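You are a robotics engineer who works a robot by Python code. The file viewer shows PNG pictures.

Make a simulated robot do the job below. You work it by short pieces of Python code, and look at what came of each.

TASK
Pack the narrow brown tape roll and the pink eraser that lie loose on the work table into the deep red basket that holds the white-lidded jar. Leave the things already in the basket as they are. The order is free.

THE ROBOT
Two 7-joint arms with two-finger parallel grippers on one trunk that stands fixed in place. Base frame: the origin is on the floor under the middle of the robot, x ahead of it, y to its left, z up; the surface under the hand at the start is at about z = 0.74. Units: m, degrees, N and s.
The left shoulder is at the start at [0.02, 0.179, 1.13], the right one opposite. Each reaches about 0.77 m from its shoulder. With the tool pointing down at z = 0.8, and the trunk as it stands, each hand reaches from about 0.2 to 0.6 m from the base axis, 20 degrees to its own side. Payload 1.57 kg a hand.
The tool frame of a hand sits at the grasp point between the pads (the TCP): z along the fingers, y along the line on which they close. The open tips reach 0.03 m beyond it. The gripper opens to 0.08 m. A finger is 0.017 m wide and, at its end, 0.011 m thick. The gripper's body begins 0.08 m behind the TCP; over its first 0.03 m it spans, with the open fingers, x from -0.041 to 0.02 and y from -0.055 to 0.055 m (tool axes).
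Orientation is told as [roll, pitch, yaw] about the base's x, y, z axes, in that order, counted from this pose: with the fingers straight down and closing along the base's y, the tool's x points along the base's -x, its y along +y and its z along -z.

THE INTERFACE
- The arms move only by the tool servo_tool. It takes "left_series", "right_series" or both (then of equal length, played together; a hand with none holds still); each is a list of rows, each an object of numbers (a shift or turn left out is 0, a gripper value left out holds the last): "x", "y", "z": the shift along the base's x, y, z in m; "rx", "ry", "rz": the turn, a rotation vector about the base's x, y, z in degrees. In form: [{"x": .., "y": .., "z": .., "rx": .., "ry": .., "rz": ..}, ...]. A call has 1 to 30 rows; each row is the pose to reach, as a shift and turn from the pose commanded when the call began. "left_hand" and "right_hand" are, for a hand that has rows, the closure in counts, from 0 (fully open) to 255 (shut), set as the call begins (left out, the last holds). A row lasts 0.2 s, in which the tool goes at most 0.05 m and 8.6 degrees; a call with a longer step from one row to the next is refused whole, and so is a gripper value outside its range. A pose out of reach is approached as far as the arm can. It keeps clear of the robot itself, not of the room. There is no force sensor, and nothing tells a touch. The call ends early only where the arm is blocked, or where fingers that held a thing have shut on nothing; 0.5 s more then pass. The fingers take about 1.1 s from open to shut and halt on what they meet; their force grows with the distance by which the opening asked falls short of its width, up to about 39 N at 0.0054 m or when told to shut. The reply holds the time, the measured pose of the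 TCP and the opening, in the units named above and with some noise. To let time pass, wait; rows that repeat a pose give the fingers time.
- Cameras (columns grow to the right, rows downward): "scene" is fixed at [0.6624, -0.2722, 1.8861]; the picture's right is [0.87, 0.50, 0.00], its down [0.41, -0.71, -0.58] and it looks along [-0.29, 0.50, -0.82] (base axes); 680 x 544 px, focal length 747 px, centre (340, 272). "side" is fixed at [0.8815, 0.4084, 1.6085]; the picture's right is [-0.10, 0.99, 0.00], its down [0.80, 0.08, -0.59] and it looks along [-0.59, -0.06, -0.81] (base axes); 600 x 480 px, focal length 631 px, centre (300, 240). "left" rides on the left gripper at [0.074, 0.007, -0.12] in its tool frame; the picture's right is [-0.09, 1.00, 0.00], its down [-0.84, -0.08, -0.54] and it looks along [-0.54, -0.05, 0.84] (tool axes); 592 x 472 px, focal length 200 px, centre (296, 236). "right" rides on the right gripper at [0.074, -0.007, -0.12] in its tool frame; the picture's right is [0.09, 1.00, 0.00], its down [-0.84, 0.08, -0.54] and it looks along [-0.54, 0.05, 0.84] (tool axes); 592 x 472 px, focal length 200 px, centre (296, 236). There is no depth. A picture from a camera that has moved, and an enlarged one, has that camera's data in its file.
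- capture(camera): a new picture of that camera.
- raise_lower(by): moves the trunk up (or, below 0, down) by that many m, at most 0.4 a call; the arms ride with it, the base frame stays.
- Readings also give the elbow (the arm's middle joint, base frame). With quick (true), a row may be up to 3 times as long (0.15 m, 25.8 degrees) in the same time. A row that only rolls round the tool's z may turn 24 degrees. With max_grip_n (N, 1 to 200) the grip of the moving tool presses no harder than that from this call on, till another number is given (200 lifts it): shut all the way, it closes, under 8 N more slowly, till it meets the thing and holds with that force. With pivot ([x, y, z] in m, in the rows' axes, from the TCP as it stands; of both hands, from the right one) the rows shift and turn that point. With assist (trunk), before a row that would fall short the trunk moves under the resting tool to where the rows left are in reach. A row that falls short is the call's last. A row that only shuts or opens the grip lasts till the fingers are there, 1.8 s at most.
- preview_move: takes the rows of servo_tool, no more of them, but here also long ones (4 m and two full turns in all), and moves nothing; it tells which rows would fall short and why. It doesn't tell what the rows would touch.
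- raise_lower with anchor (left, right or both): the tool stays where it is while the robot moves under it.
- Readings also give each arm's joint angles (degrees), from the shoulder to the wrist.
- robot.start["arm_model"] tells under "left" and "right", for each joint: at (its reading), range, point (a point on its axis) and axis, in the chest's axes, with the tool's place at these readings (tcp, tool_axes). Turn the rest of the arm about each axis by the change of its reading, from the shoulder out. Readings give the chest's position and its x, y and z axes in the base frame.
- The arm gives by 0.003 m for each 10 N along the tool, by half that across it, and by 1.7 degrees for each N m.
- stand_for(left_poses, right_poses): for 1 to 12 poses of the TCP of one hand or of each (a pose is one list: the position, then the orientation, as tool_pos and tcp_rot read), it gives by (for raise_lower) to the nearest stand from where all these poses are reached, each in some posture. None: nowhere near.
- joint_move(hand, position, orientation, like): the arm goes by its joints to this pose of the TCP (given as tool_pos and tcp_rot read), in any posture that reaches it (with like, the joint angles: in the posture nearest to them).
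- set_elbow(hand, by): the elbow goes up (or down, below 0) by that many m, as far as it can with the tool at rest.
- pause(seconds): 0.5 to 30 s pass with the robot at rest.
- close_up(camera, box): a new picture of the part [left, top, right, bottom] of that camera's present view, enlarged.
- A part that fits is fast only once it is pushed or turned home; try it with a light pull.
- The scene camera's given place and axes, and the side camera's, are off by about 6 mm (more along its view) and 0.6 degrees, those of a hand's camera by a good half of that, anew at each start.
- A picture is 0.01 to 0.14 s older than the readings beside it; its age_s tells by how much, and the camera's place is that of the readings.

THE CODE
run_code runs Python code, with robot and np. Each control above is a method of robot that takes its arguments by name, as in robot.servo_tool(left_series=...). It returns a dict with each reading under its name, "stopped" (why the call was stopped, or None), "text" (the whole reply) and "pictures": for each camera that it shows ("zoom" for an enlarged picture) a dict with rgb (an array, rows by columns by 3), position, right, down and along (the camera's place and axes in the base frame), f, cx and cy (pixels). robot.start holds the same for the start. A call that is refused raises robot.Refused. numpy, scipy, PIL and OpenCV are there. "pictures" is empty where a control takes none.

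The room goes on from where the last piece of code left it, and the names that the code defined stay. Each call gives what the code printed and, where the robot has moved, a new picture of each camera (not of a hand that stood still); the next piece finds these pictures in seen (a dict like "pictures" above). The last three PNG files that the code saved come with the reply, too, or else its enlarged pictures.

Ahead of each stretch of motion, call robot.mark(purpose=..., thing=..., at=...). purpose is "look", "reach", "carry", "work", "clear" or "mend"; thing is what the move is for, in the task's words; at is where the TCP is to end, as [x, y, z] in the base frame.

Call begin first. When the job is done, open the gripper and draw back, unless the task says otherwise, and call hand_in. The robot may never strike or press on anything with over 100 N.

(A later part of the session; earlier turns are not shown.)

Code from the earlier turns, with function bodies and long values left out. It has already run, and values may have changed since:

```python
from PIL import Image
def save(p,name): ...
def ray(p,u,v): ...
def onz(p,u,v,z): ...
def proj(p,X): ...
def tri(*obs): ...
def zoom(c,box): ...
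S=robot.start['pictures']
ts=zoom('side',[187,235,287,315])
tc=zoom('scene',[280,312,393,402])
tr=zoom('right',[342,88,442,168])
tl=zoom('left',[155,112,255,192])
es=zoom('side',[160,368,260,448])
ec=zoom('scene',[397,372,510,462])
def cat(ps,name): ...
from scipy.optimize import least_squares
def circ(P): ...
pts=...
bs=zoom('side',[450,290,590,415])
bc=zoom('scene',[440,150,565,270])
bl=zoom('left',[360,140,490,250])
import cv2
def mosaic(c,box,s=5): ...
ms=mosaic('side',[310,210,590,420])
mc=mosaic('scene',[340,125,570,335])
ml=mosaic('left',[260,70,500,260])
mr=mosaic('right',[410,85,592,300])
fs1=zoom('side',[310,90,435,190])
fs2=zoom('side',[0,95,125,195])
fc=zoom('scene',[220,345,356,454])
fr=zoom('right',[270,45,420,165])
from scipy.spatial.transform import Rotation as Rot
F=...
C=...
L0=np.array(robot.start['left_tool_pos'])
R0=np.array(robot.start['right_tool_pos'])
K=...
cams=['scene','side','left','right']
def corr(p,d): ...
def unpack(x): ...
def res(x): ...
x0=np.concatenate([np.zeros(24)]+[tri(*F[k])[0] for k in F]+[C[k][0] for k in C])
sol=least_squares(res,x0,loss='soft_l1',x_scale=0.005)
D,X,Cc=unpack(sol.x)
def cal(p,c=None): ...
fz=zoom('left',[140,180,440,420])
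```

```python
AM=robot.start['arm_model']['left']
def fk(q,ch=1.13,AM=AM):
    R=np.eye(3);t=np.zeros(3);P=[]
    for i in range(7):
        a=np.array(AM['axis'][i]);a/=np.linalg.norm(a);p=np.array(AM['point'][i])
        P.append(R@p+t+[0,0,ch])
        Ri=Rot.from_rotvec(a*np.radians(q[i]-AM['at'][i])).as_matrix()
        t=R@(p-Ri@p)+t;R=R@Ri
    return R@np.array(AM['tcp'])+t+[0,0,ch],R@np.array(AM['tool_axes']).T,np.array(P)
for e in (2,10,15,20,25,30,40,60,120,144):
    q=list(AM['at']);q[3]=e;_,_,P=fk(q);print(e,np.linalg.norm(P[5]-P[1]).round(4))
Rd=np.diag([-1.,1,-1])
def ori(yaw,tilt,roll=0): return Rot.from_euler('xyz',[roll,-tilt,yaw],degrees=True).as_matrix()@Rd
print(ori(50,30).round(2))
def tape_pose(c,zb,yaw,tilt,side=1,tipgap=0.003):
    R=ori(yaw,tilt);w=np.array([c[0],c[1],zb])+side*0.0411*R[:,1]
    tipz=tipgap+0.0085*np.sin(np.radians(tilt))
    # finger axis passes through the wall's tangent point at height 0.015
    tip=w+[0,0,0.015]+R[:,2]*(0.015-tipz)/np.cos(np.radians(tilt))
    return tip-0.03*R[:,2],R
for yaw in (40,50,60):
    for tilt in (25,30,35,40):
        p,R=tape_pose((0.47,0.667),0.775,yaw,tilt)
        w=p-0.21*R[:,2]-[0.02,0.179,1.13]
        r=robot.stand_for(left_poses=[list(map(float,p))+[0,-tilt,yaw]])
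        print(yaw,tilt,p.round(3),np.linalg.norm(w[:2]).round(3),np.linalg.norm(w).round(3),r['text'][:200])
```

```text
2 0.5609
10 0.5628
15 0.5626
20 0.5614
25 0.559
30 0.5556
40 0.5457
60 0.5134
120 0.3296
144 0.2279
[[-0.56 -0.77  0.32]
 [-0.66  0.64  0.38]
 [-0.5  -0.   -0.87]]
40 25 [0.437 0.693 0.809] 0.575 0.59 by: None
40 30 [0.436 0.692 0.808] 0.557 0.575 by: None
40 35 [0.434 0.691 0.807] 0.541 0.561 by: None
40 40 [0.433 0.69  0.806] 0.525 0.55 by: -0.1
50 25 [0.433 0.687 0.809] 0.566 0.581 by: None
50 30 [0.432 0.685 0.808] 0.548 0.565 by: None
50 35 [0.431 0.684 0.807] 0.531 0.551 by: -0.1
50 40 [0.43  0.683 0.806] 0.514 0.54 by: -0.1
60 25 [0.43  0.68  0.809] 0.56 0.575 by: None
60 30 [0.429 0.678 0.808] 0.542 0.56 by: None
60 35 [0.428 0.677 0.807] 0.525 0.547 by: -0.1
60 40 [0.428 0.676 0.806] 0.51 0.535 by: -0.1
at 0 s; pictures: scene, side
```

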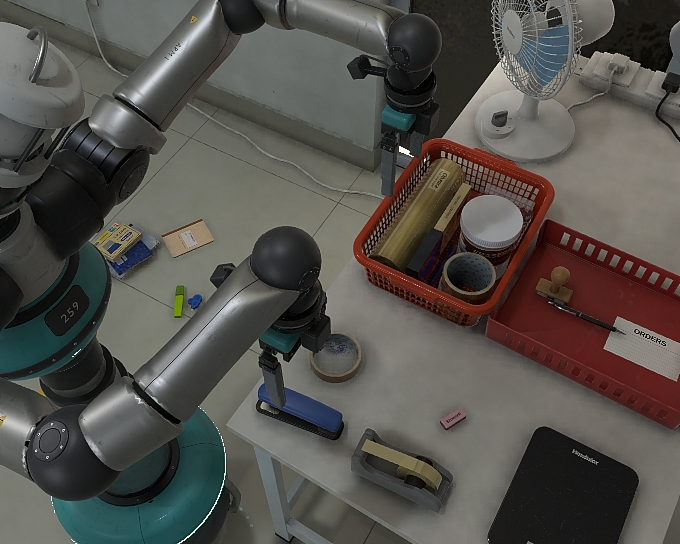

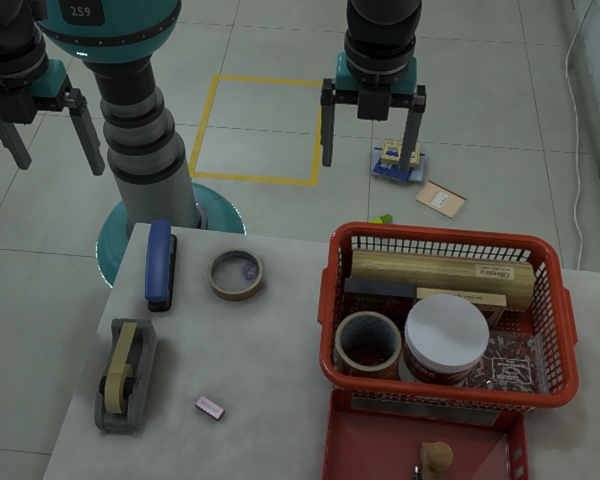

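```python
from PIL import ImageDraw
g1=zoom('scene',[300,10,540,202]); g1['cam']='scene'
g2=zoom('scene',[175,225,405,409]); g2['cam']='scene'
g3=zoom('side',[270,0,485,172]); g3['cam']='side'
def up(p,k=2,g=0.6):
    q=dict(p);q['rgb']=(255*(cv2.resize(p['rgb'],None,fx=k,fy=k,interpolation=cv2.INTER_CUBIC)/255.)**g).astype(np.uint8)
    for a in('f','cx','cy'): q[a]=p[a]*k
    return q
g1,g2,g3=[up(g) for g in (g1,g2,g3)]
def marks(p,Ps,name,col=(255,255,0),r=3):
    im=Image.fromarray(p['rgb']);d=ImageDraw.Draw(im)
    for u,v in proj(cal(p),np.array(Ps)): d.ellipse([u-r,v-r,u+r,v+r],fill=col)
    im.save(name)
T=[[0.074,0.007,-0.12],[0,0,-0.21]]+[[x,y,z] for x in(-0.041,0.02) for y in(-0.055,0.055) for z in(-0.08,-0.11)]
marks(g1,[L0+Rd@t for t in T],'a.png');marks(g3,[L0+Rd@t for t in T],'c.png')
T[0][1]=-0.007;marks(g2,[R0+Rd@t for t in T],'b.png')
```

```text
at 0 s; pictures: a.png, c.png, b.png
```

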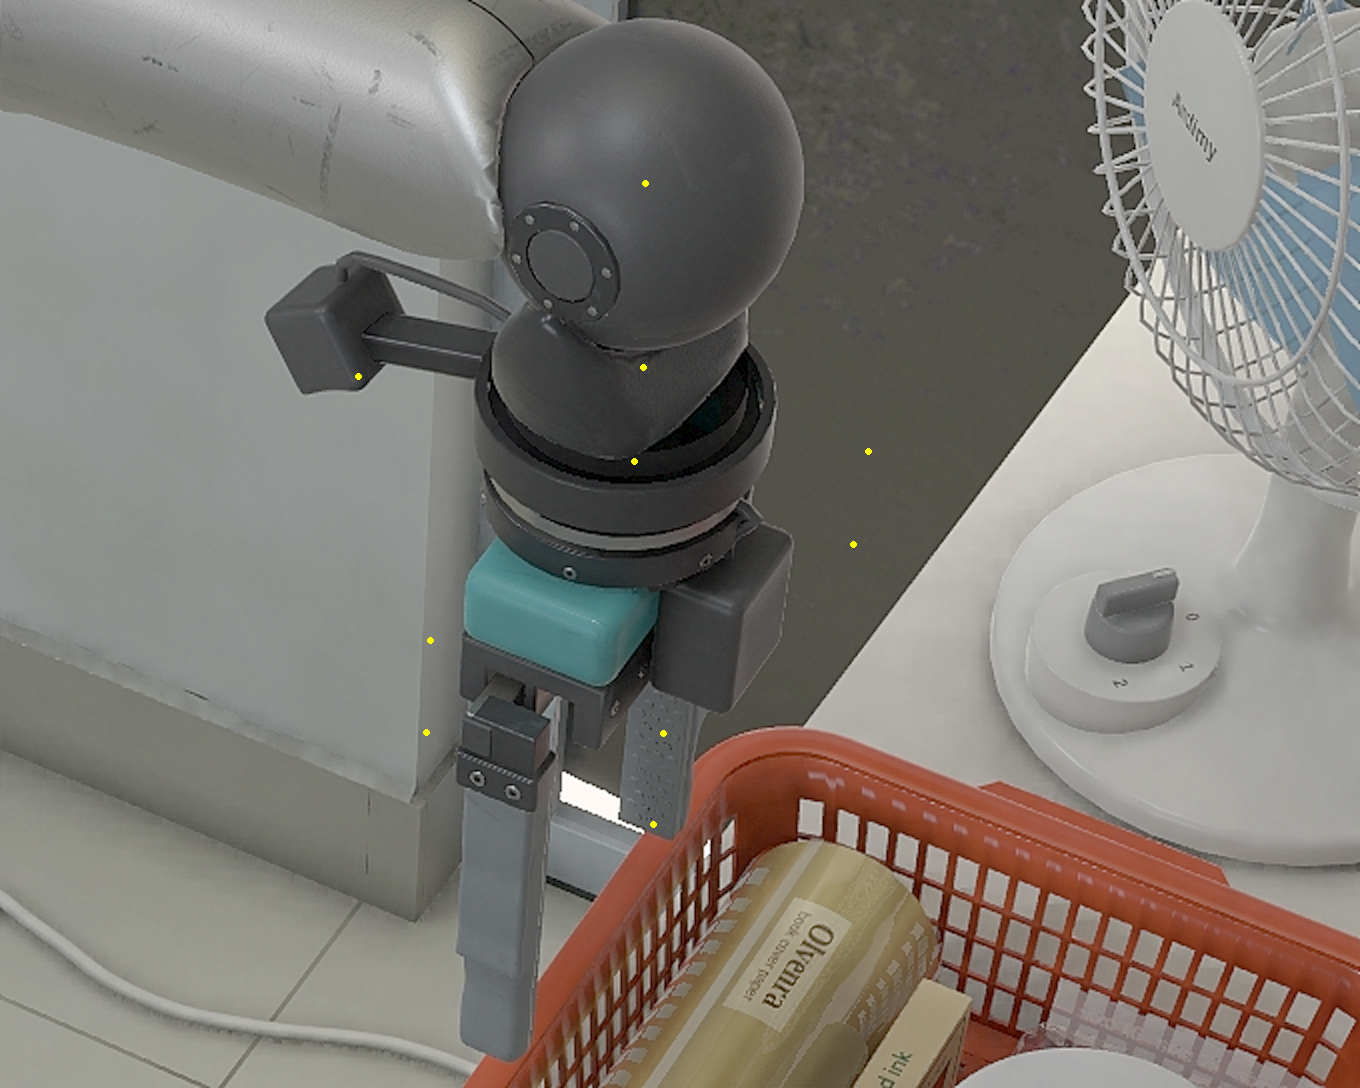

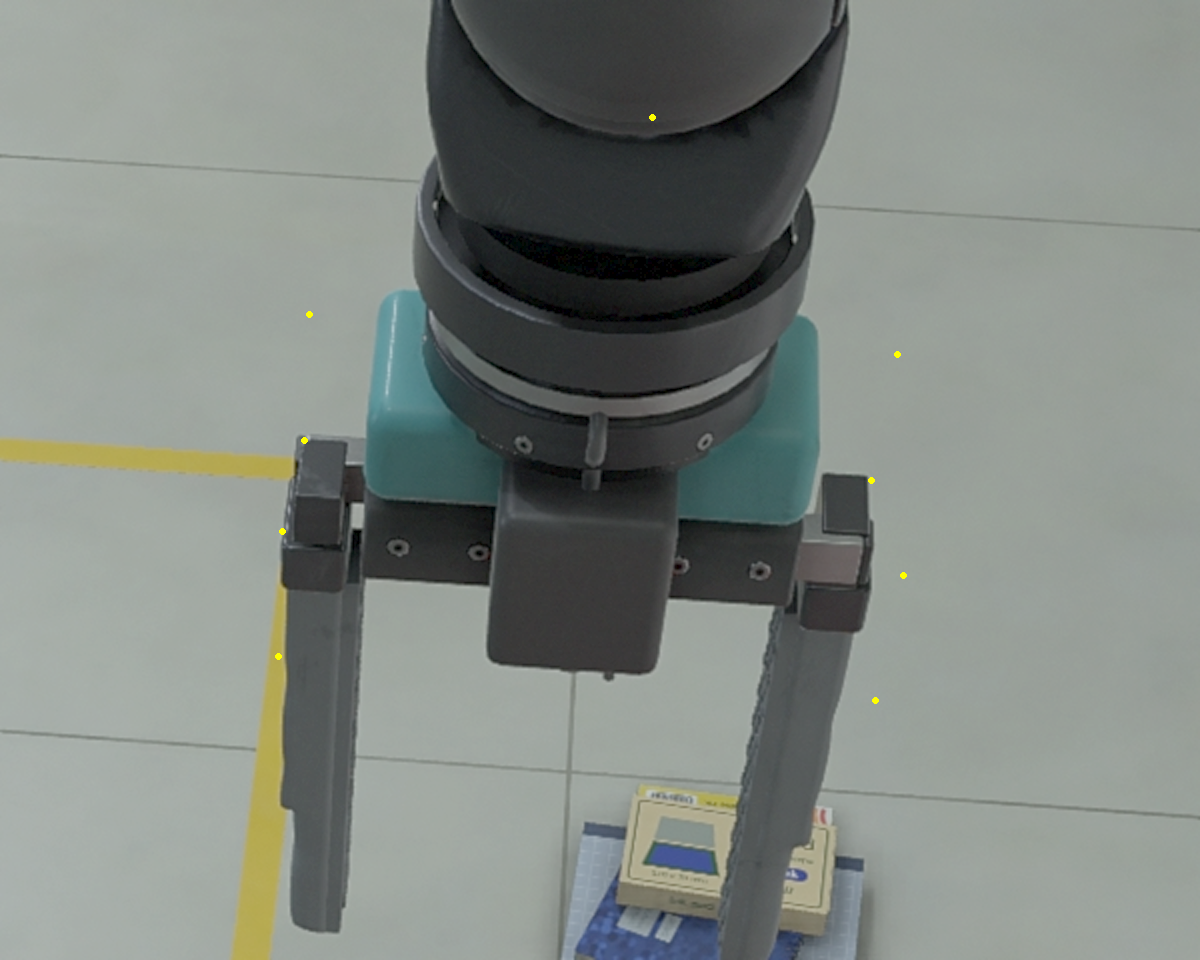

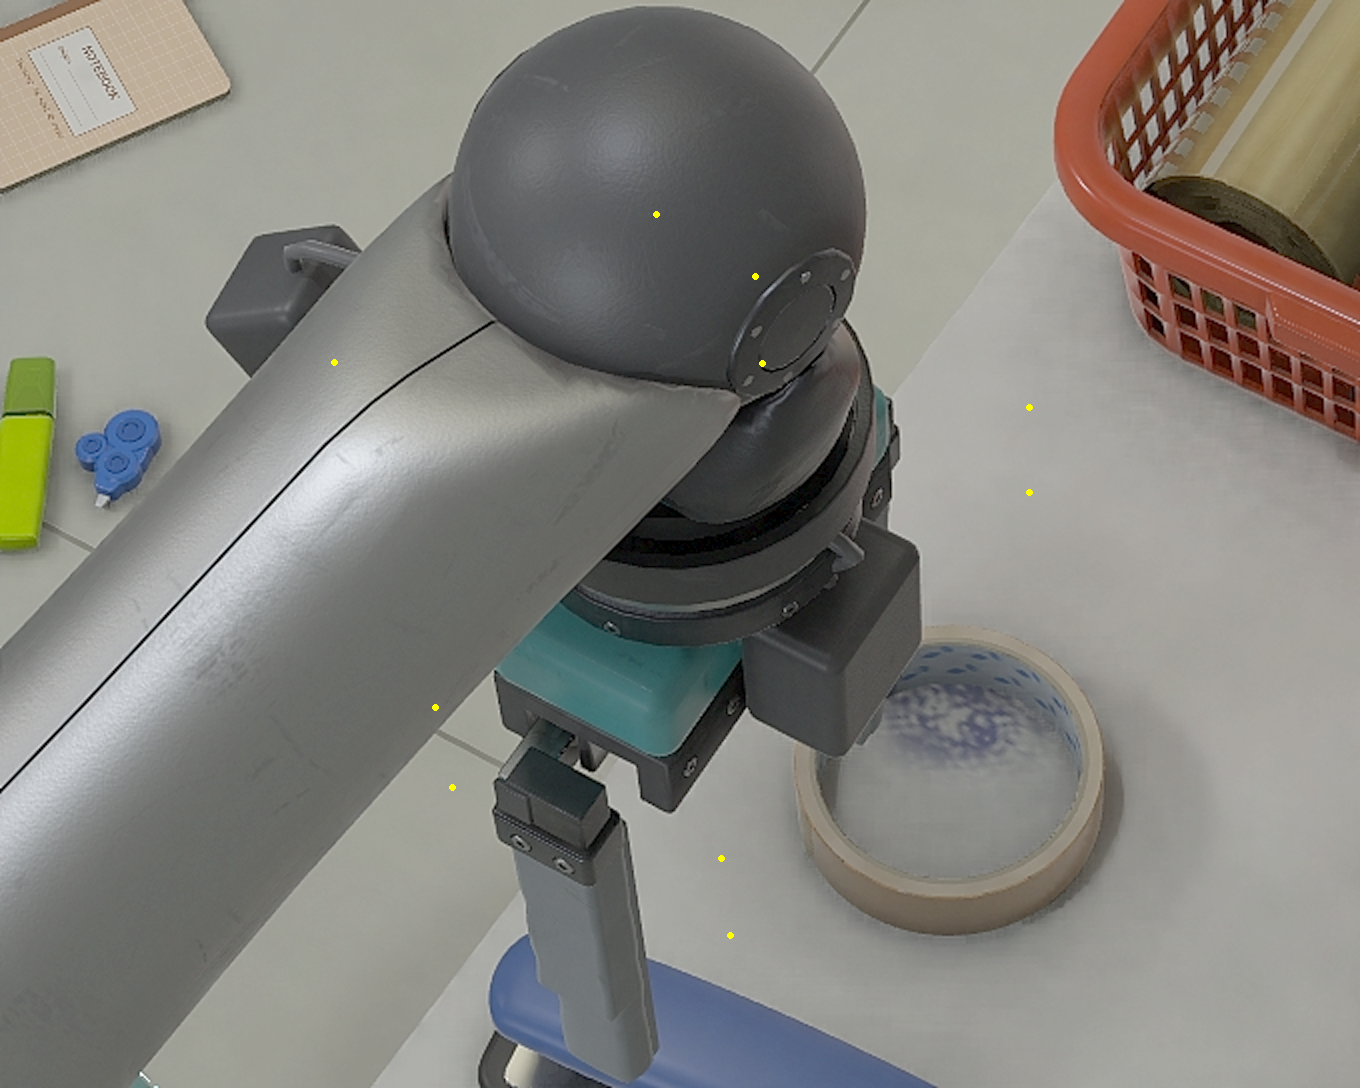

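```python
def boxpts(lo,hi,s=0.004):
    ax=[np.linspace(l,h,max(2,int((h-l)/s)+1)) for l,h in zip(lo,hi)]
    G=np.stack(np.meshgrid(*ax,indexing='ij'),-1).reshape(-1,3)
    return G[(np.isclose(G,lo)|np.isclose(G,hi)).any(1)]
def cylpts(r,z0,z1,n=48,m=5):
    return np.array([[r*np.cos(a),r*np.sin(a),z] for a in np.linspace(0,2*np.pi,n,endpoint=False) for z in np.linspace(z0,z1,m)])
_h={}
def handpts(w):
    if w in _h: return _h[w]
    f=np.r_[boxpts([-.0085,w/2,0.005],[.0085,w/2+.011,.03]),boxpts([-.01,w/2,-.07],[.01,w/2+.0135,.005]),boxpts([-.012,w/2,-.095],[.012,w/2+.015,-.07])]
    B=np.array([[-.09,1,0],[-.84,-.08,-.54],[-.54,-.05,.84]])
    _h[w]={'fing':np.r_[f,f*[1,-1,1]],'body':np.r_[boxpts([-.02,-.042,-.122],[.02,.042,-.08]),boxpts([-.041,-.017,-.125],[-.02,.017,-.082]),cylpts(.036,-.25,-.12,m=12)],
    'cam':boxpts([-.015,-.015,-.028],[.015,.015,.002])@B+[.074,.007,-.12]}
    return _h[w]
def sbox(P,lo,hi):
    q=np.abs(P-(np.array(lo)+hi)/2)-(np.array(hi)-lo)/2
    return np.linalg.norm(np.maximum(q,0),axis=1)+np.minimum(q.max(1),0)
def s2(a,b): return np.hypot(np.maximum(a,0),np.maximum(b,0))+np.minimum(np.maximum(a,b),0)
def rr(P,c,h,r):
    q=np.abs(P[:,:2]-c)-(np.array(h)-r);return np.linalg.norm(np.maximum(q,0),axis=1)+np.minimum(q.max(1),0)-r
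def basket(P):
    d=rr(P,[0.4085,0.5705],[0.1225,0.1535],0.025)
    ins=0.009*np.clip((0.838-P[:,2])/0.095,0,1)
    return s2(np.maximum(-(d+ins),d-0.016),P[:,2]-0.839)
OB={'jar':lambda P:s2(np.linalg.norm(P[:,:2]-[0.4727,0.5632],axis=1)-0.0535,P[:,2]-0.877),
'wide':lambda P:s2(np.abs(np.linalg.norm(P[:,:2]-[0.481,0.4637],axis=1)-0.0411)-0.0031,P[:,2]-0.84),
'ink':lambda P:sbox(P,[.3815,.532,.74],[.3997,.6575,.827]),'past':lambda P:sbox(P,[.38,.427,.74],[.4035,.527,.832]),
'paper':lambda P:s2(np.hypot(P[:,0]-.334,P[:,2]-.782)-.038,np.abs(P[:,1]-.568)-.138),'basket':basket,
'stapler':lambda P:sbox(P,[.27,.10,.74],[.43,.17,.81])}
def clear(p,R,w,extra=None,top=4):
    out=[]
    parts=dict(handpts(w))
    if extra is not None: parts['load']=extra
    for k,H in parts.items():
        P=H@R.T+p
        for o,f in OB.items(): out.append((round(float(f(P).min())*1000,1),k,o))
    return sorted(out)[:top]
for yaw in (40,45,50,55,60):
    for tilt in (32,35,38):
        p,R=tape_pose((0.468,0.666),0.775,yaw,tilt)
        w=p-0.21*R[:,2]-[0.02,0.179,1.13]
        print(yaw,tilt,np.linalg.norm(w[:2]).round(3),np.linalg.norm(w).round(3),clear(p,R,0.018))
print('fan',tri((cal(S['scene'],'scene'),500,118),(cal(S['left'],'left'),545,135)))
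```

```text
40 32 0.548 0.567 [(-1.3, 'fing', 'basket'), (20.1, 'fing', 'ink'), (27.4, 'body', 'jar'), (32.0, 'cam', 'basket')]
40 35 0.539 0.559 [(-1.2, 'fing', 'basket'), (17.0, 'fing', 'ink'), (23.0, 'cam', 'basket'), (27.4, 'body', 'jar')]
40 38 0.529 0.552 [(-1.2, 'fing', 'basket'), (13.8, 'cam', 'basket'), (13.9, 'fing', 'ink'), (20.3, 'cam', 'paper')]
45 32 0.543 0.562 [(1.6, 'fing', 'basket'), (18.3, 'fing', 'ink'), (21.6, 'body', 'jar'), (34.8, 'cam', 'basket')]
45 35 0.533 0.554 [(1.6, 'fing', 'basket'), (15.4, 'fing', 'ink'), (21.6, 'body', 'jar'), (25.8, 'cam', 'basket')]
45 38 0.523 0.546 [(1.6, 'fing', 'basket'), (12.7, 'fing', 'ink'), (17.1, 'cam', 'basket'), (20.4, 'cam', 'paper')]
50 32 0.539 0.558 [(4.8, 'fing', 'basket'), (13.5, 'fing', 'ink'), (15.3, 'body', 'jar'), (33.5, 'fing', 'jar')]
50 35 0.528 0.549 [(4.8, 'fing', 'basket'), (10.7, 'fing', 'ink'), (15.3, 'body', 'jar'), (28.7, 'cam', 'paper')]
50 38 0.519 0.542 [(4.9, 'fing', 'basket'), (7.9, 'fing', 'ink'), (15.3, 'body', 'jar'), (21.0, 'cam', 'paper')]
55 32 0.535 0.554 [(8.4, 'fing', 'basket'), (8.6, 'body', 'jar'), (9.8, 'fing', 'ink'), (27.4, 'fing', 'jar')]
55 35 0.525 0.546 [(6.8, 'fing', 'ink'), (8.4, 'body', 'jar'), (8.4, 'fing', 'basket'), (26.6, 'fing', 'jar')]
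55 38 0.516 0.539 [(3.7, 'fing', 'ink'), (8.4, 'body', 'jar'), (8.4, 'fing', 'basket'), (21.5, 'cam', 'paper')]
60 32 0.533 0.552 [(1.9, 'body', 'jar'), (5.6, 'fing', 'ink'), (12.3, 'fing', 'basket'), (21.1, 'fing', 'jar')]
60 35 0.523 0.545 [(1.1, 'body', 'jar'), (2.8, 'fing', 'ink'), (12.3, 'fing', 'basket'), (19.8, 'fing', 'jar')]
60 38 0.514 0.537 [(0.5, 'fing', 'ink'), (1.1, 'body', 'jar'), (12.4, 'fing', 'basket'), (19.3, 'fing', 'jar')]
fan (array([0.3628, 0.8941, 0.7856]), [0.0008, 0.0008])
at 0 s; pictures: none, as the robot has not moved
```

```python
from scipy.spatial.transform import Slerp
def tape_pose(c,zb,yaw,tilt,tipgap=0.004,h=0.018):
    R=ori(yaw,tilt);w=np.array([c[0],c[1],zb])+0.040*R[:,1]
    tipz=tipgap+0.0085*np.sin(np.radians(tilt))
    tip=w+[0,0,h]+R[:,2]*(h-tipz)/np.cos(np.radians(tilt))
    return tip-0.03*R[:,2],R
cmd={'p':L0.copy(),'R':ori(0.05,0)}
def path(way,R1=None,v=0.16,n=None,start=None,rspan=(0,1),blend=0.04):
    p0,Ra=start or (cmd['p'],cmd['R']);R1=Ra if R1 is None else R1
    W=[np.array(p0)]+[np.array(w,float) for w in way];Q=[W[0]]
    for a,b,c in zip(W,W[1:],W[2:]):
        la,lc=np.linalg.norm(a-b),np.linalg.norm(c-b)
        s=b+(a-b)/la*min(blend,la/2);e=b+(c-b)/lc*min(blend,lc/2)
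        Q+=[(1-t)**2*s+2*t*(1-t)*b+t*t*e for t in np.linspace(0,1,12)]
    Q=np.array(Q+[W[-1]]);L=np.r_[0,np.cumsum(np.linalg.norm(np.diff(Q,axis=0),axis=1))]
    rv=Rot.from_matrix(R1@Ra.T).as_rotvec()
    n=n or max(2,int(np.ceil(L[-1]/(v*0.2)*1.3)),int(np.ceil(np.degrees(np.linalg.norm(rv))/(rspan[1]-rspan[0])/5.5)))
    t=(np.arange(n)+.5)/n;sp=np.minimum(1,np.minimum(t,1-t)/0.25+0.08);s=np.cumsum(sp)/sp.sum()
    return [(np.array([np.interp(k*L[-1],L,Q[:,i]) for i in range(3)]),Rot.from_rotvec(rv*np.clip((k-rspan[0])/(rspan[1]-rspan[0]),0,1)).as_matrix()@Ra) for k in s]
def rows(ps):
    out=[]
    for p,R in ps:
        d=p-cmd['p'];r=np.degrees(Rot.from_matrix(R@cmd['R'].T).as_rotvec())
        out.append(dict(zip(('x','y','z','rx','ry','rz'),map(float,np.r_[d,r]))))
    return out
def go(ps,**kw):
    global last
    last=robot.servo_tool(left_series=rows(ps),**kw)
    cmd['p'],cmd['R']=ps[-1][0].copy(),ps[-1][1].copy()
    print('stopped',last['stopped'],'cmd',cmd['p'].round(4));print(last['text']);return last
TILT=33
pg,Rg=tape_pose((0.3401,0.2534),0.7413,35,TILT)
pre=pg+[-0.004,0.0,0.05]
print(pg,pre)
P1=path([pre+[0,0.02,0.07],pre],Rg,v=0.2)
pp,Rp=tape_pose((0.468,0.666),0.775,54,TILT)
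print(len(P1),min(clear(p,R,0.03)[0] for p,R in P1))
print(robot.preview_move(left_series=rows(P1+[(pg,Rg),(pg+[0,0,0.15],Rg),(pp+[0,0,0.13],Rp),(pp+[0,0,0.07],Rp),(pp+[0,0,0.03],Rp),(pp,Rp)]))['text'])
print(robot.capture(camera='left')['text'])
```

```text
[0.30875748 0.28028471 0.77508955] [0.30475748 0.28028471 0.82508955]
10 (71.8, 'fing', 'basket')
left hand would fall short: row 8, 12, 13 (row 8: joint 4 at its end (1 is at the shoulder); short by 0.028 m and 5.0 degrees; another posture of the arm reaches the last pose; with assist the robot looks for a place from which the rows are in reach)
taken
at 0 s; pictures: scene, side
```

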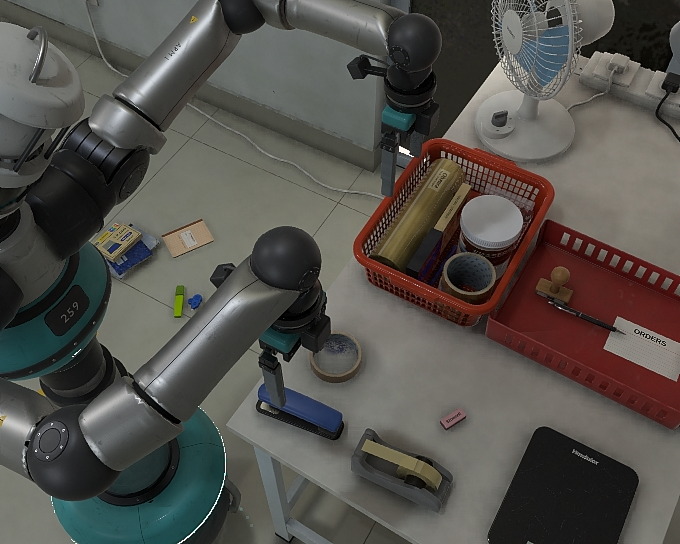

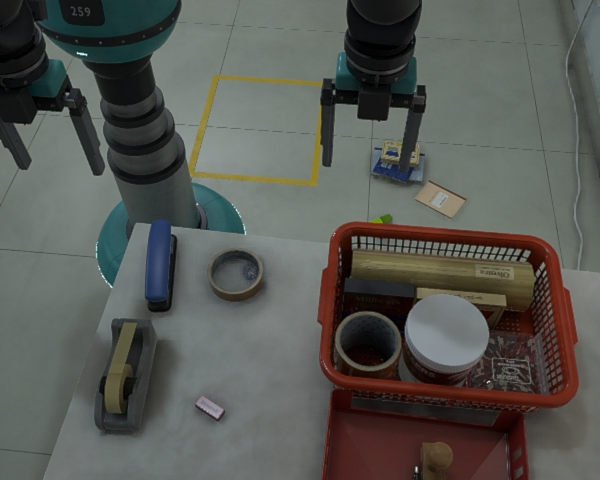

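```python
def wd(ps,ch=1.13): return [round(float(np.linalg.norm(p-0.21*R[:,2]-[0.02,0.179,ch])),3) for p,R in ps]
pg,Rg=tape_pose((0.3401,0.2534),0.7413,0,TILT)
pre=pg+[0.0,0.0,0.045]
print(pg,pre)
P1=path([pre+[0.012,0.025,0.06],pre],Rg,v=0.18)
hov=pp+[0,0.005,0.125]
P2=path([pg+[0.004,0.004,0.06],[0.375,0.345,0.935],hov],Rp,v=0.16,start=(pg,Rg),rspan=(0.3,0.95),blend=0.05)
print(wd(P1),wd(P2))
print(len(P1),min(clear(p,R,0.03)[0] for p,R in P1))
ring=(cylpts(0.0442,0,0.024)+[0.3401,0.2534,0.7413]-pg)@Rg
print(len(P2),min(clear(p,R,0.01,ring)[0] for p,R in P2))
print(robot.preview_move(left_series=rows(P1+[(pg,Rg)]+P2[::2]+[(hov,Rp),(pp+[0,0,0.07],Rp),(pp+[0,0,0.03],Rp),(pp,Rp),(pp+[0.003,0.003,-0.005],Rp)]))['text'])
```

```text
[0.32984615 0.2934     0.77508955] [0.32984615 0.2934     0.82008955]
[0.439, 0.419, 0.39, 0.361, 0.335, 0.311, 0.291, 0.275, 0.266, 0.263, 0.263] [0.286, 0.28, 0.272, 0.265, 0.265, 0.271, 0.282, 0.296, 0.314, 0.332, 0.352, 0.372, 0.394, 0.417, 0.44, 0.465, 0.489, 0.509, 0.524, 0.533, 0.538]
11 (53.9, 'fing', 'basket')
21 (23.1, 'load', 'jar')
every row is in reach
at 0 s; pictures: scene, side
```

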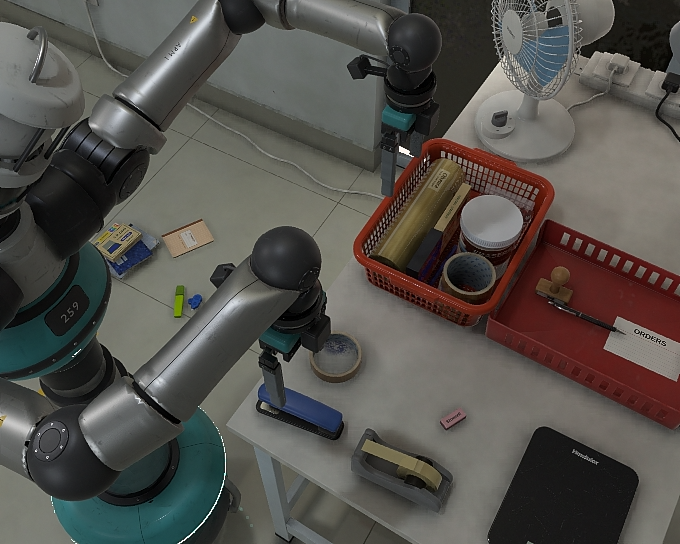

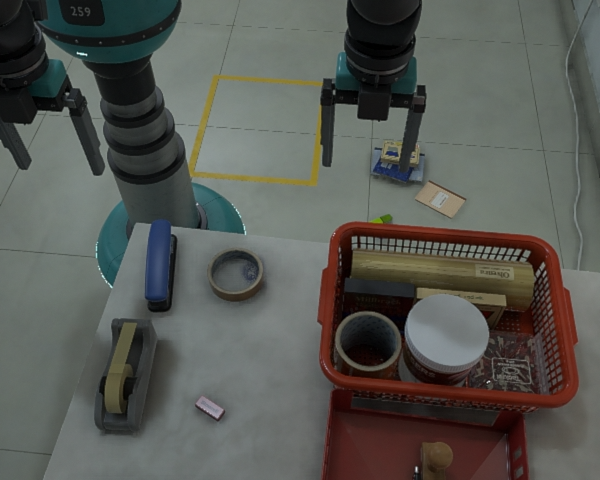

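```python
robot.mark(purpose='reach',thing='narrow brown tape roll',at=[float(a) for a in pg])
go(P1,left_hand=160);
```

```text
stopped None cmd [0.3298 0.2934 0.8201]
time_s: 2.7
left_tool_pos: [0.3304, 0.292, 0.8206]
left_tcp_rot: [0.1, -33.0, 0.2]
left_grip_width: 0.0302
left_joint angles: [-24.2, 58.3, 6.0, 136.2, 35.5, -70.2, 38.0]
left_elbow: [-0.0142, 0.4321, 0.9813]
right_tool_pos: [0.3938, 0.0744, 1.0705]
right_tcp_rot: [0.1, 0.0, -0.1]
right_grip_width: 0.0798
right_joint angles: [101.9, 2.9, -75.3, 76.0, -81.7, 107.5, -104.1]
right_elbow: [0.3018, -0.1665, 1.1975]
left joints allow a turn about the tool's z of: [240.0, -190.0]
trunk travel left (down, up): [-0.183, 0.387]
chest position: [-0.0001, -0.0002, 1.1295]
chest axes: [[1.0, 0.0, 0.0], [0.0, 1.0, 0.0], [0.0, 0.0, 1.0]]
at 3 s; pictures: scene, left, side
```

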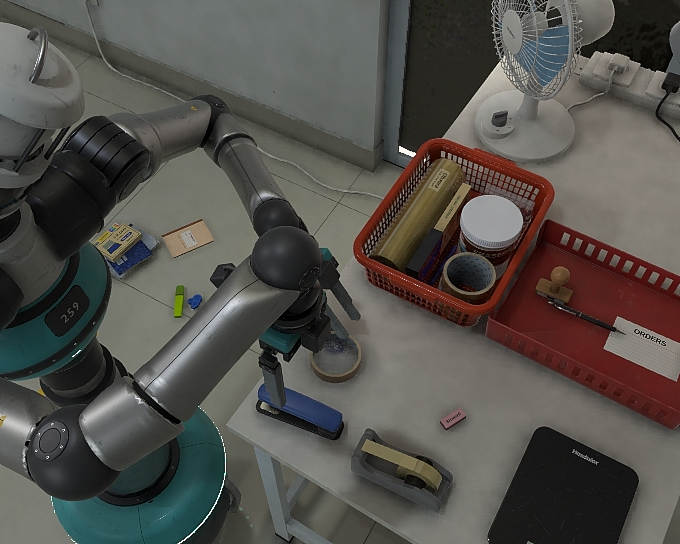

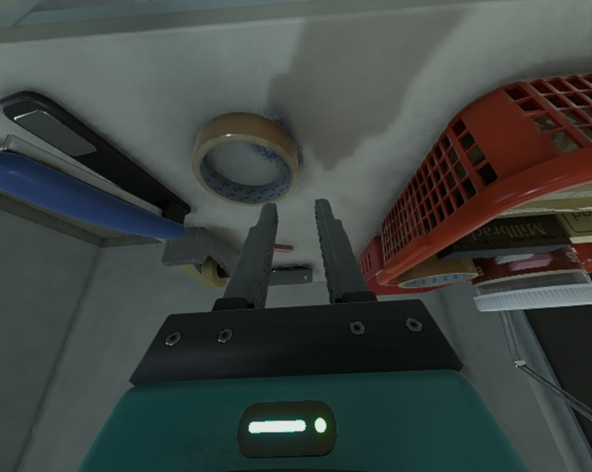

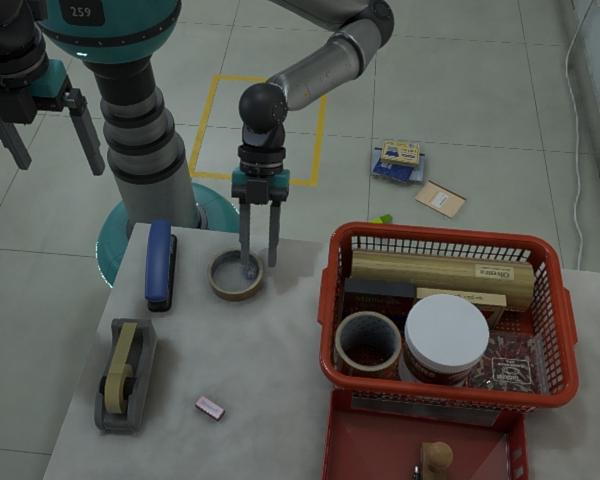

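```python
def Z(c,box):
    z=zoom(c,box);z['cam']=c;return z
def meas(r=None):
    r=r or last;return np.array(r['left_tool_pos']),Rot.from_euler('xyz',r['left_tcp_rot'],degrees=True).as_matrix()@Rd,r['left_grip_width']
def tips():
    p,R,w=meas();return [p+R@[x,s*(w/2+t),0.03] for x in(-.0085,.0085) for s in(-1,1) for t in(0,.011)]
def ringpts(c,z,r=0.0442,n=36): return [[c[0]+r*np.cos(a),c[1]+r*np.sin(a),z] for a in np.linspace(0,2*np.pi,n,endpoint=False)]
M=tips()+ringpts((0.3401,0.2534),0.7645)+ringpts((0.3401,0.2534),0.7413)
h1=up(Z('left',[170,95,350,239]),2,0.8);h2=up(Z('side',[195,225,305,313]),2,0.8);h3=up(Z('scene',[285,295,398,385]),1,0.8)
marks(h1,M,'a.png',r=2);marks(h2,M,'b.png',r=2);marks(h3,M,'c.png',r=1)
```

```text
at 3 s; pictures: a.png, b.png, c.png
```

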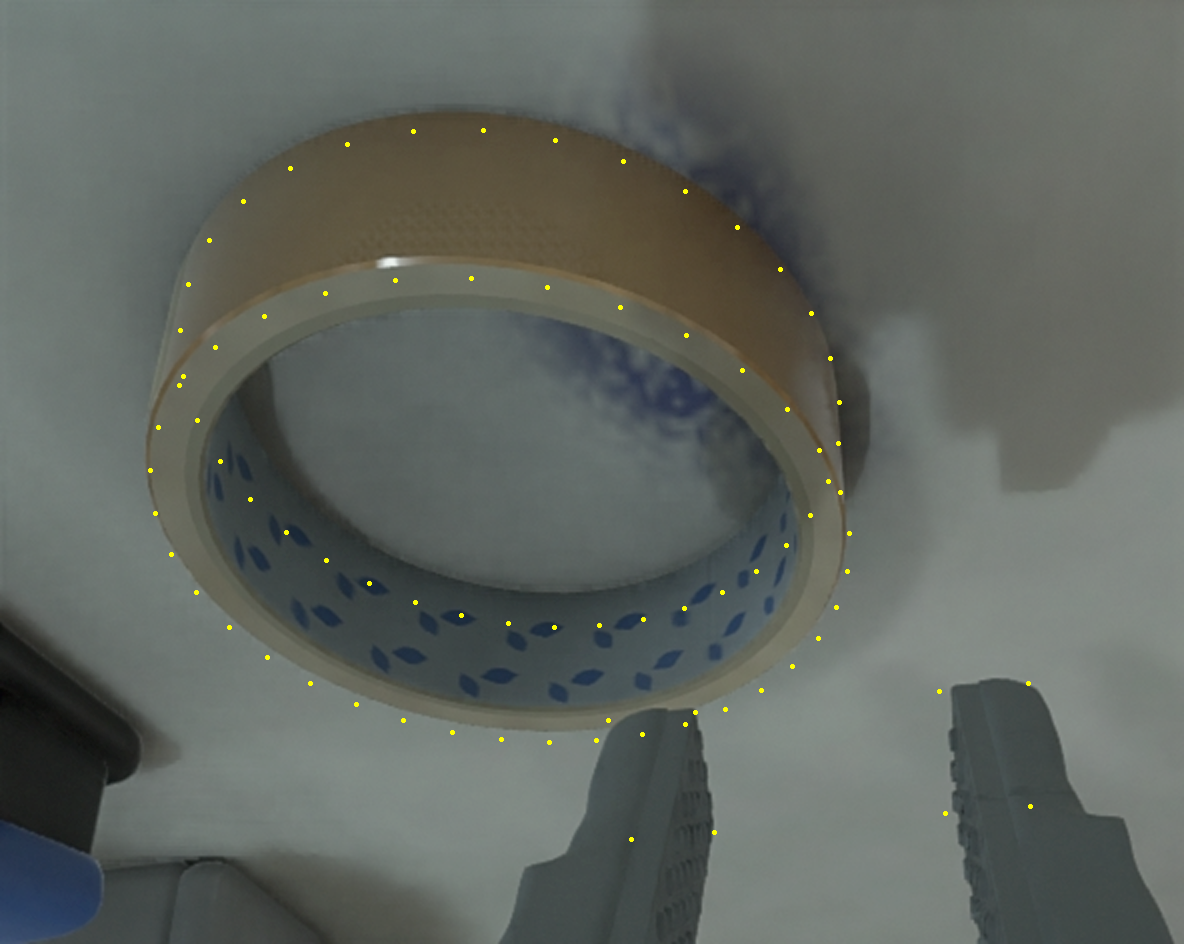

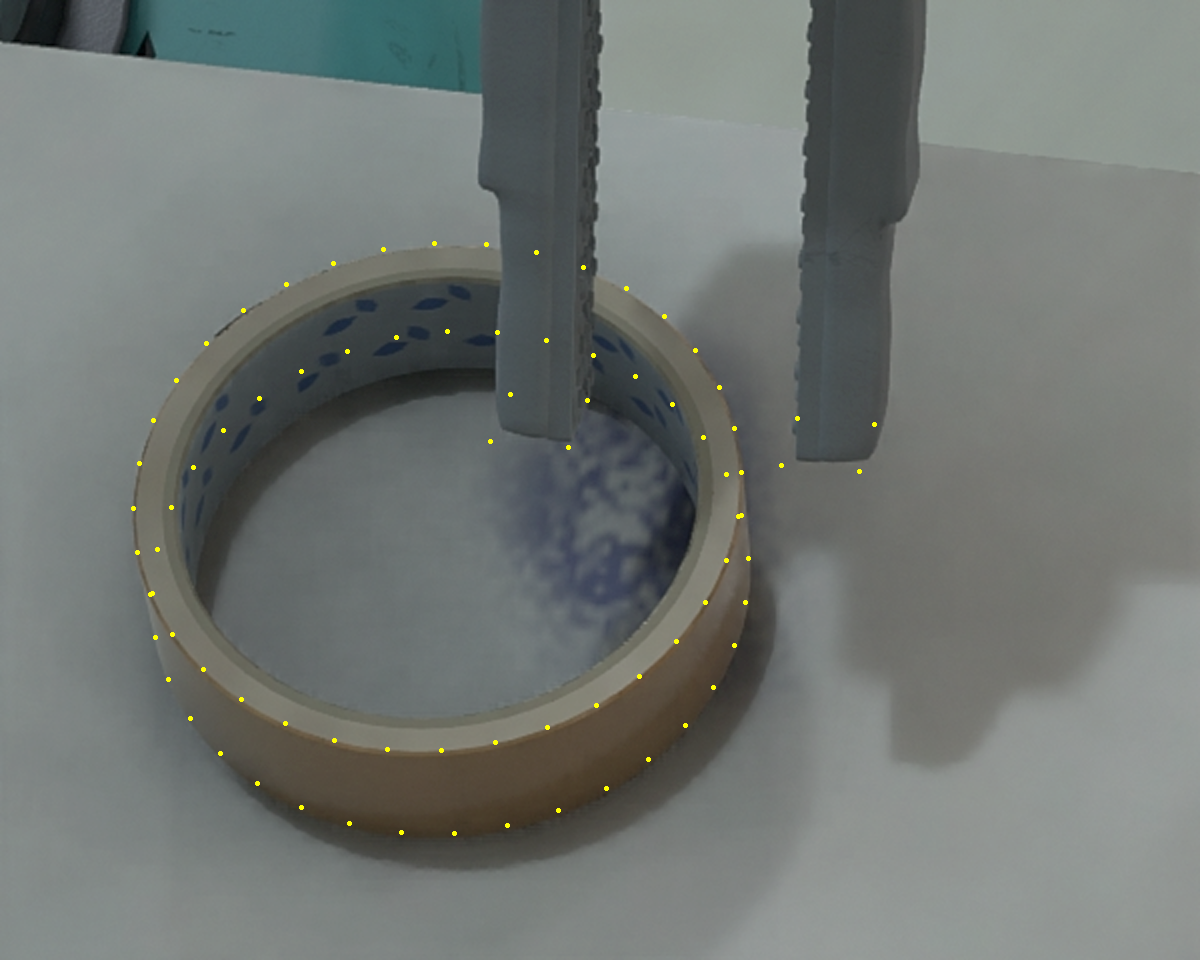

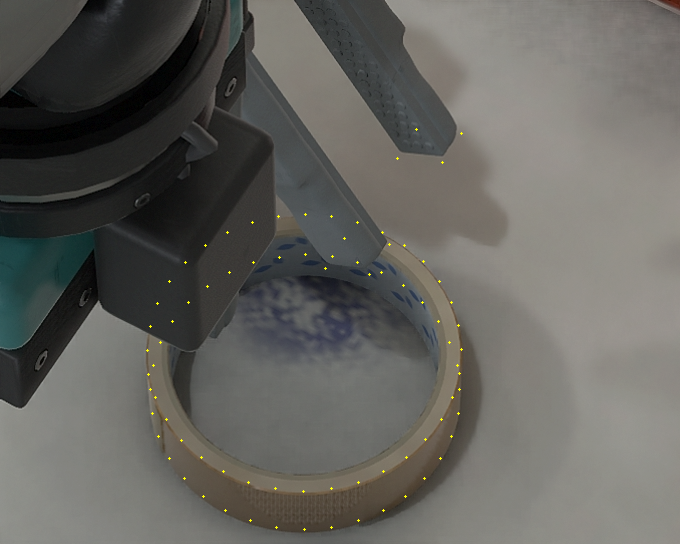

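```python
pg2=pg+[-0.001,0.0007,-0.0005]
go(path([pg2],v=0.08))
go([(cmd['p'],cmd['R'])],left_hand=255,max_grip_n=20)
M=tips()+ringpts((0.3401,0.2534),0.7645)
h1=up(Z('left',[170,120,350,264]),2,0.8);h2=up(Z('side',[195,225,305,313]),2,0.8)
marks(h1,M,'a.png',r=2);marks(h2,M,'b.png',r=2)
grasp_meas=meas()
```

```text
stopped None cmd [0.3288 0.2941 0.7746]
time_s: 4.0
left_tool_pos: [0.3277, 0.2937, 0.7744]
left_tcp_rot: [0.1, -33.0, 0.2]
left_grip_width: 0.0302
left_joint angles: [-25.2, 54.0, 0.5, 130.3, 28.9, -63.7, 35.6]
left_elbow: [-0.0282, 0.4151, 0.9621]
right_tool_pos: [0.3939, 0.0743, 1.0705]
right_tcp_rot: [0.1, 0.0, -0.1]
right_grip_width: 0.0798
right_joint angles: [101.9, 2.9, -75.3, 76.0, -81.7, 107.5, -104.1]
right_elbow: [0.3018, -0.1665, 1.1975]
left joints allow a turn about the tool's z of: [240.0, -170.0]
trunk travel left (down, up): [-0.183, 0.387]
chest position: [-0.0001, -0.0002, 1.1295]
chest axes: [[1.0, 0.0, 0.0], [0.0, 1.0, 0.0], [0.0, 0.0, 1.0]]
stopped None cmd [0.3288 0.2941 0.7746]
time_s: 5.1
left_tool_pos: [0.3277, 0.2937, 0.7744]
left_tcp_rot: [0.1, -33.0, 0.2]
left_grip_width: 0.008
left_joint angles: [-25.1, 54.0, 0.5, 130.3, 28.9, -63.8, 35.6]
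left_elbow: [-0.0282, 0.4151, 0.9621]
right_tool_pos: [0.3938, 0.0744, 1.0705]
right_tcp_rot: [0.1, 0.0, -0.1]
right_grip_width: 0.0798
right_joint angles: [101.9, 2.9, -75.3, 76.0, -81.7, 107.5, -104.1]
right_elbow: [0.3018, -0.1665, 1.1975]
left joints allow a turn about the tool's z of: [240.0, -170.0]
trunk travel left (down, up): [-0.183, 0.387]
chest position: [-0.0001, -0.0002, 1.1295]
chest axes: [[1.0, 0.0, 0.0], [0.0, 1.0, 0.0], [0.0, 0.0, 1.0]]
at 5 s; pictures: scene, left, side, a.png, b.png
```

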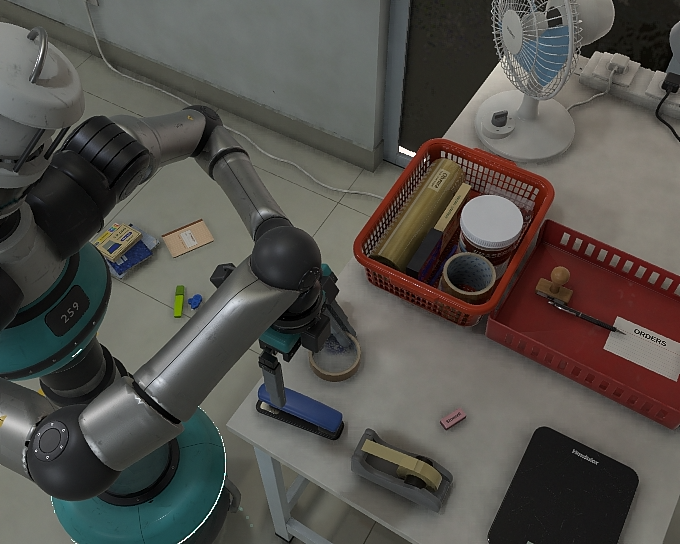

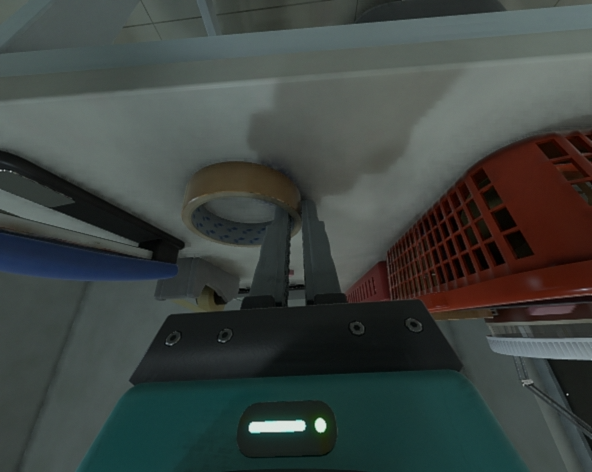

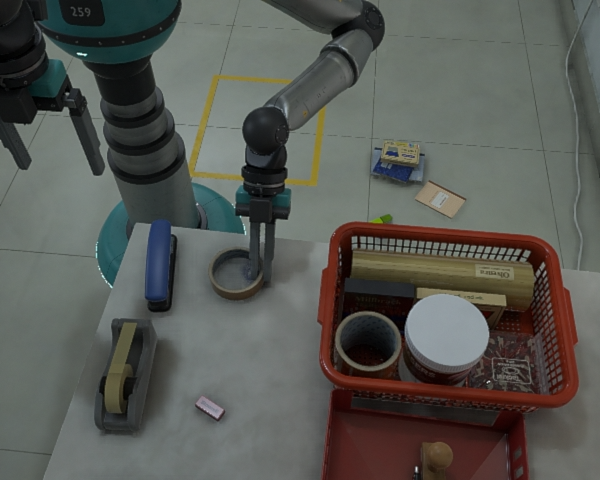

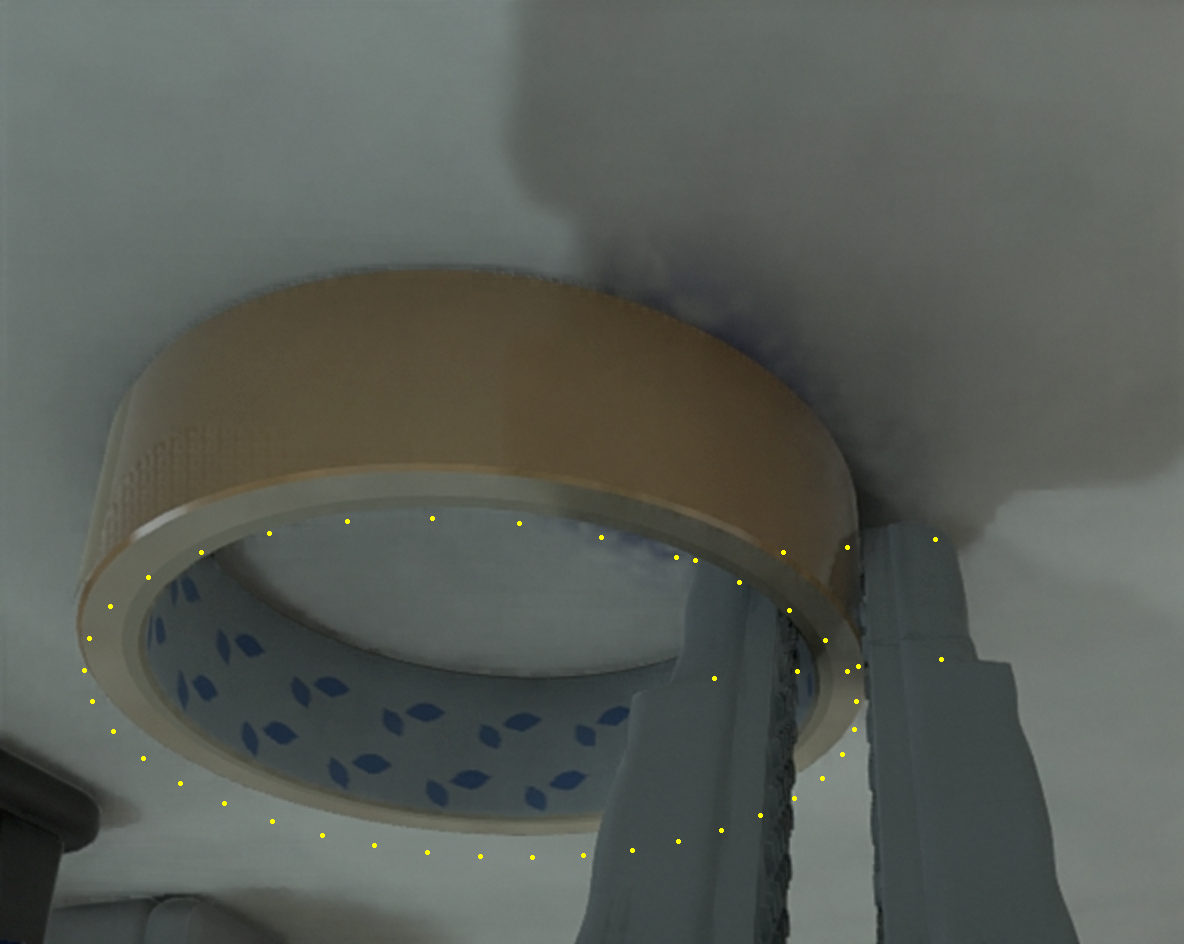

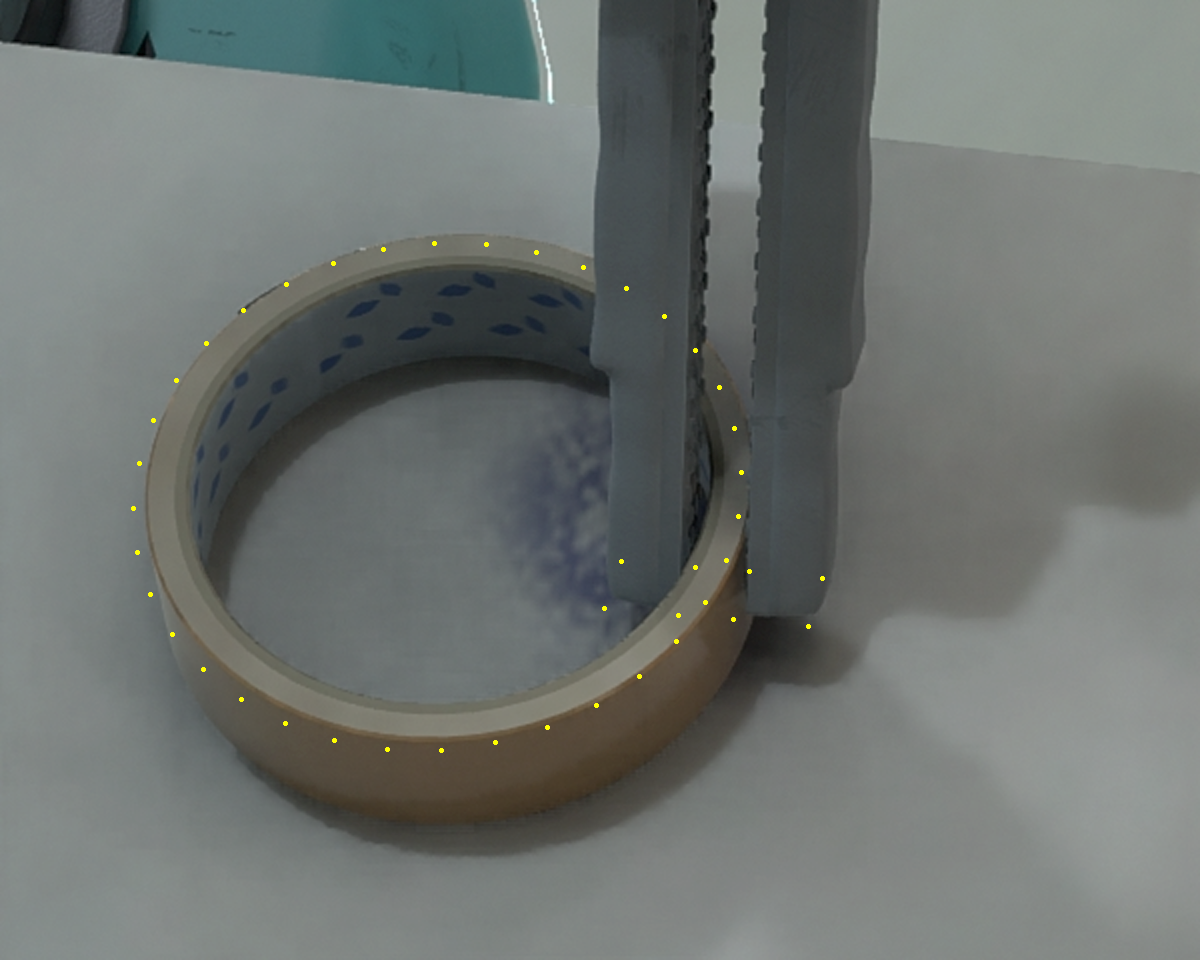

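```python
off=Rg.T@np.array([0.0103,-0.040,-0.0331])   # ring's bottom centre in tool axes
ring=cylpts(0.0442,0,0.024)@Rg+off
def place(c,zb,yaw=54,tilt=TILT):
    R=ori(yaw,tilt);return np.array([c[0],c[1],zb])-R@off,R
pp,Rp=place((0.468,0.666),0.775)
hov,_=place((0.467,0.670),0.895)
P2=path([cmd['p']+[0.004,0.002,0.06],[0.372,0.342,0.945],hov+[0,0,0.02],hov],Rp,v=0.17,rspan=(0.3,0.92),blend=0.05)
print(len(P2),min(clear(p,R,0.01,ring)[0] for p,R in P2),wd(P2))
t=robot.preview_move(left_series=rows(P2+[(pp,Rp)]))['text'];print(t)
if t.startswith('every'):
    robot.mark(purpose='carry',thing='narrow brown tape roll',at=[float(a) for a in pp])
    go(P2)
```

```text
21 (20.3, 'load', 'jar') [0.285, 0.279, 0.27, 0.263, 0.262, 0.267, 0.278, 0.292, 0.31, 0.33, 0.35, 0.372, 0.395, 0.419, 0.444, 0.471, 0.496, 0.517, 0.532, 0.537, 0.537]
every row is in reach
stopped stopped in row 6 (left hand): the held thing left the tool; the commanded pose is now the measured one cmd [0.4286 0.6852 0.9281]
time_s: 6.5
left_tool_pos: [0.3446, 0.309, 0.8704]
left_tcp_rot: [0.1, -33.0, 0.2]
left_grip_width: 0.0003
left_joint angles: [-21.6, 63.7, 14.2, 136.5, 46.8, -74.5, 36.8]
left_elbow: [-0.0012, 0.4436, 1.0032]
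right_tool_pos: [0.3939, 0.0743, 1.0704]
right_tcp_rot: [0.1, 0.0, -0.1]
right_grip_width: 0.0798
right_joint angles: [101.9, 2.9, -75.4, 76.0, -81.7, 107.5, -104.1]
right_elbow: [0.3018, -0.1665, 1.1975]
left joints allow a turn about the tool's z of: [220.0, -190.0]
trunk travel left (down, up): [-0.183, 0.387]
chest position: [-0.0001, -0.0002, 1.1295]
chest axes: [[1.0, 0.0, 0.0], [0.0, 1.0, 0.0], [0.0, 0.0, 1.0]]
stopped in row 6 (left hand): the held thing left the tool; the commanded pose is now the measured one
at 7 s; pictures: scene, left, side
```

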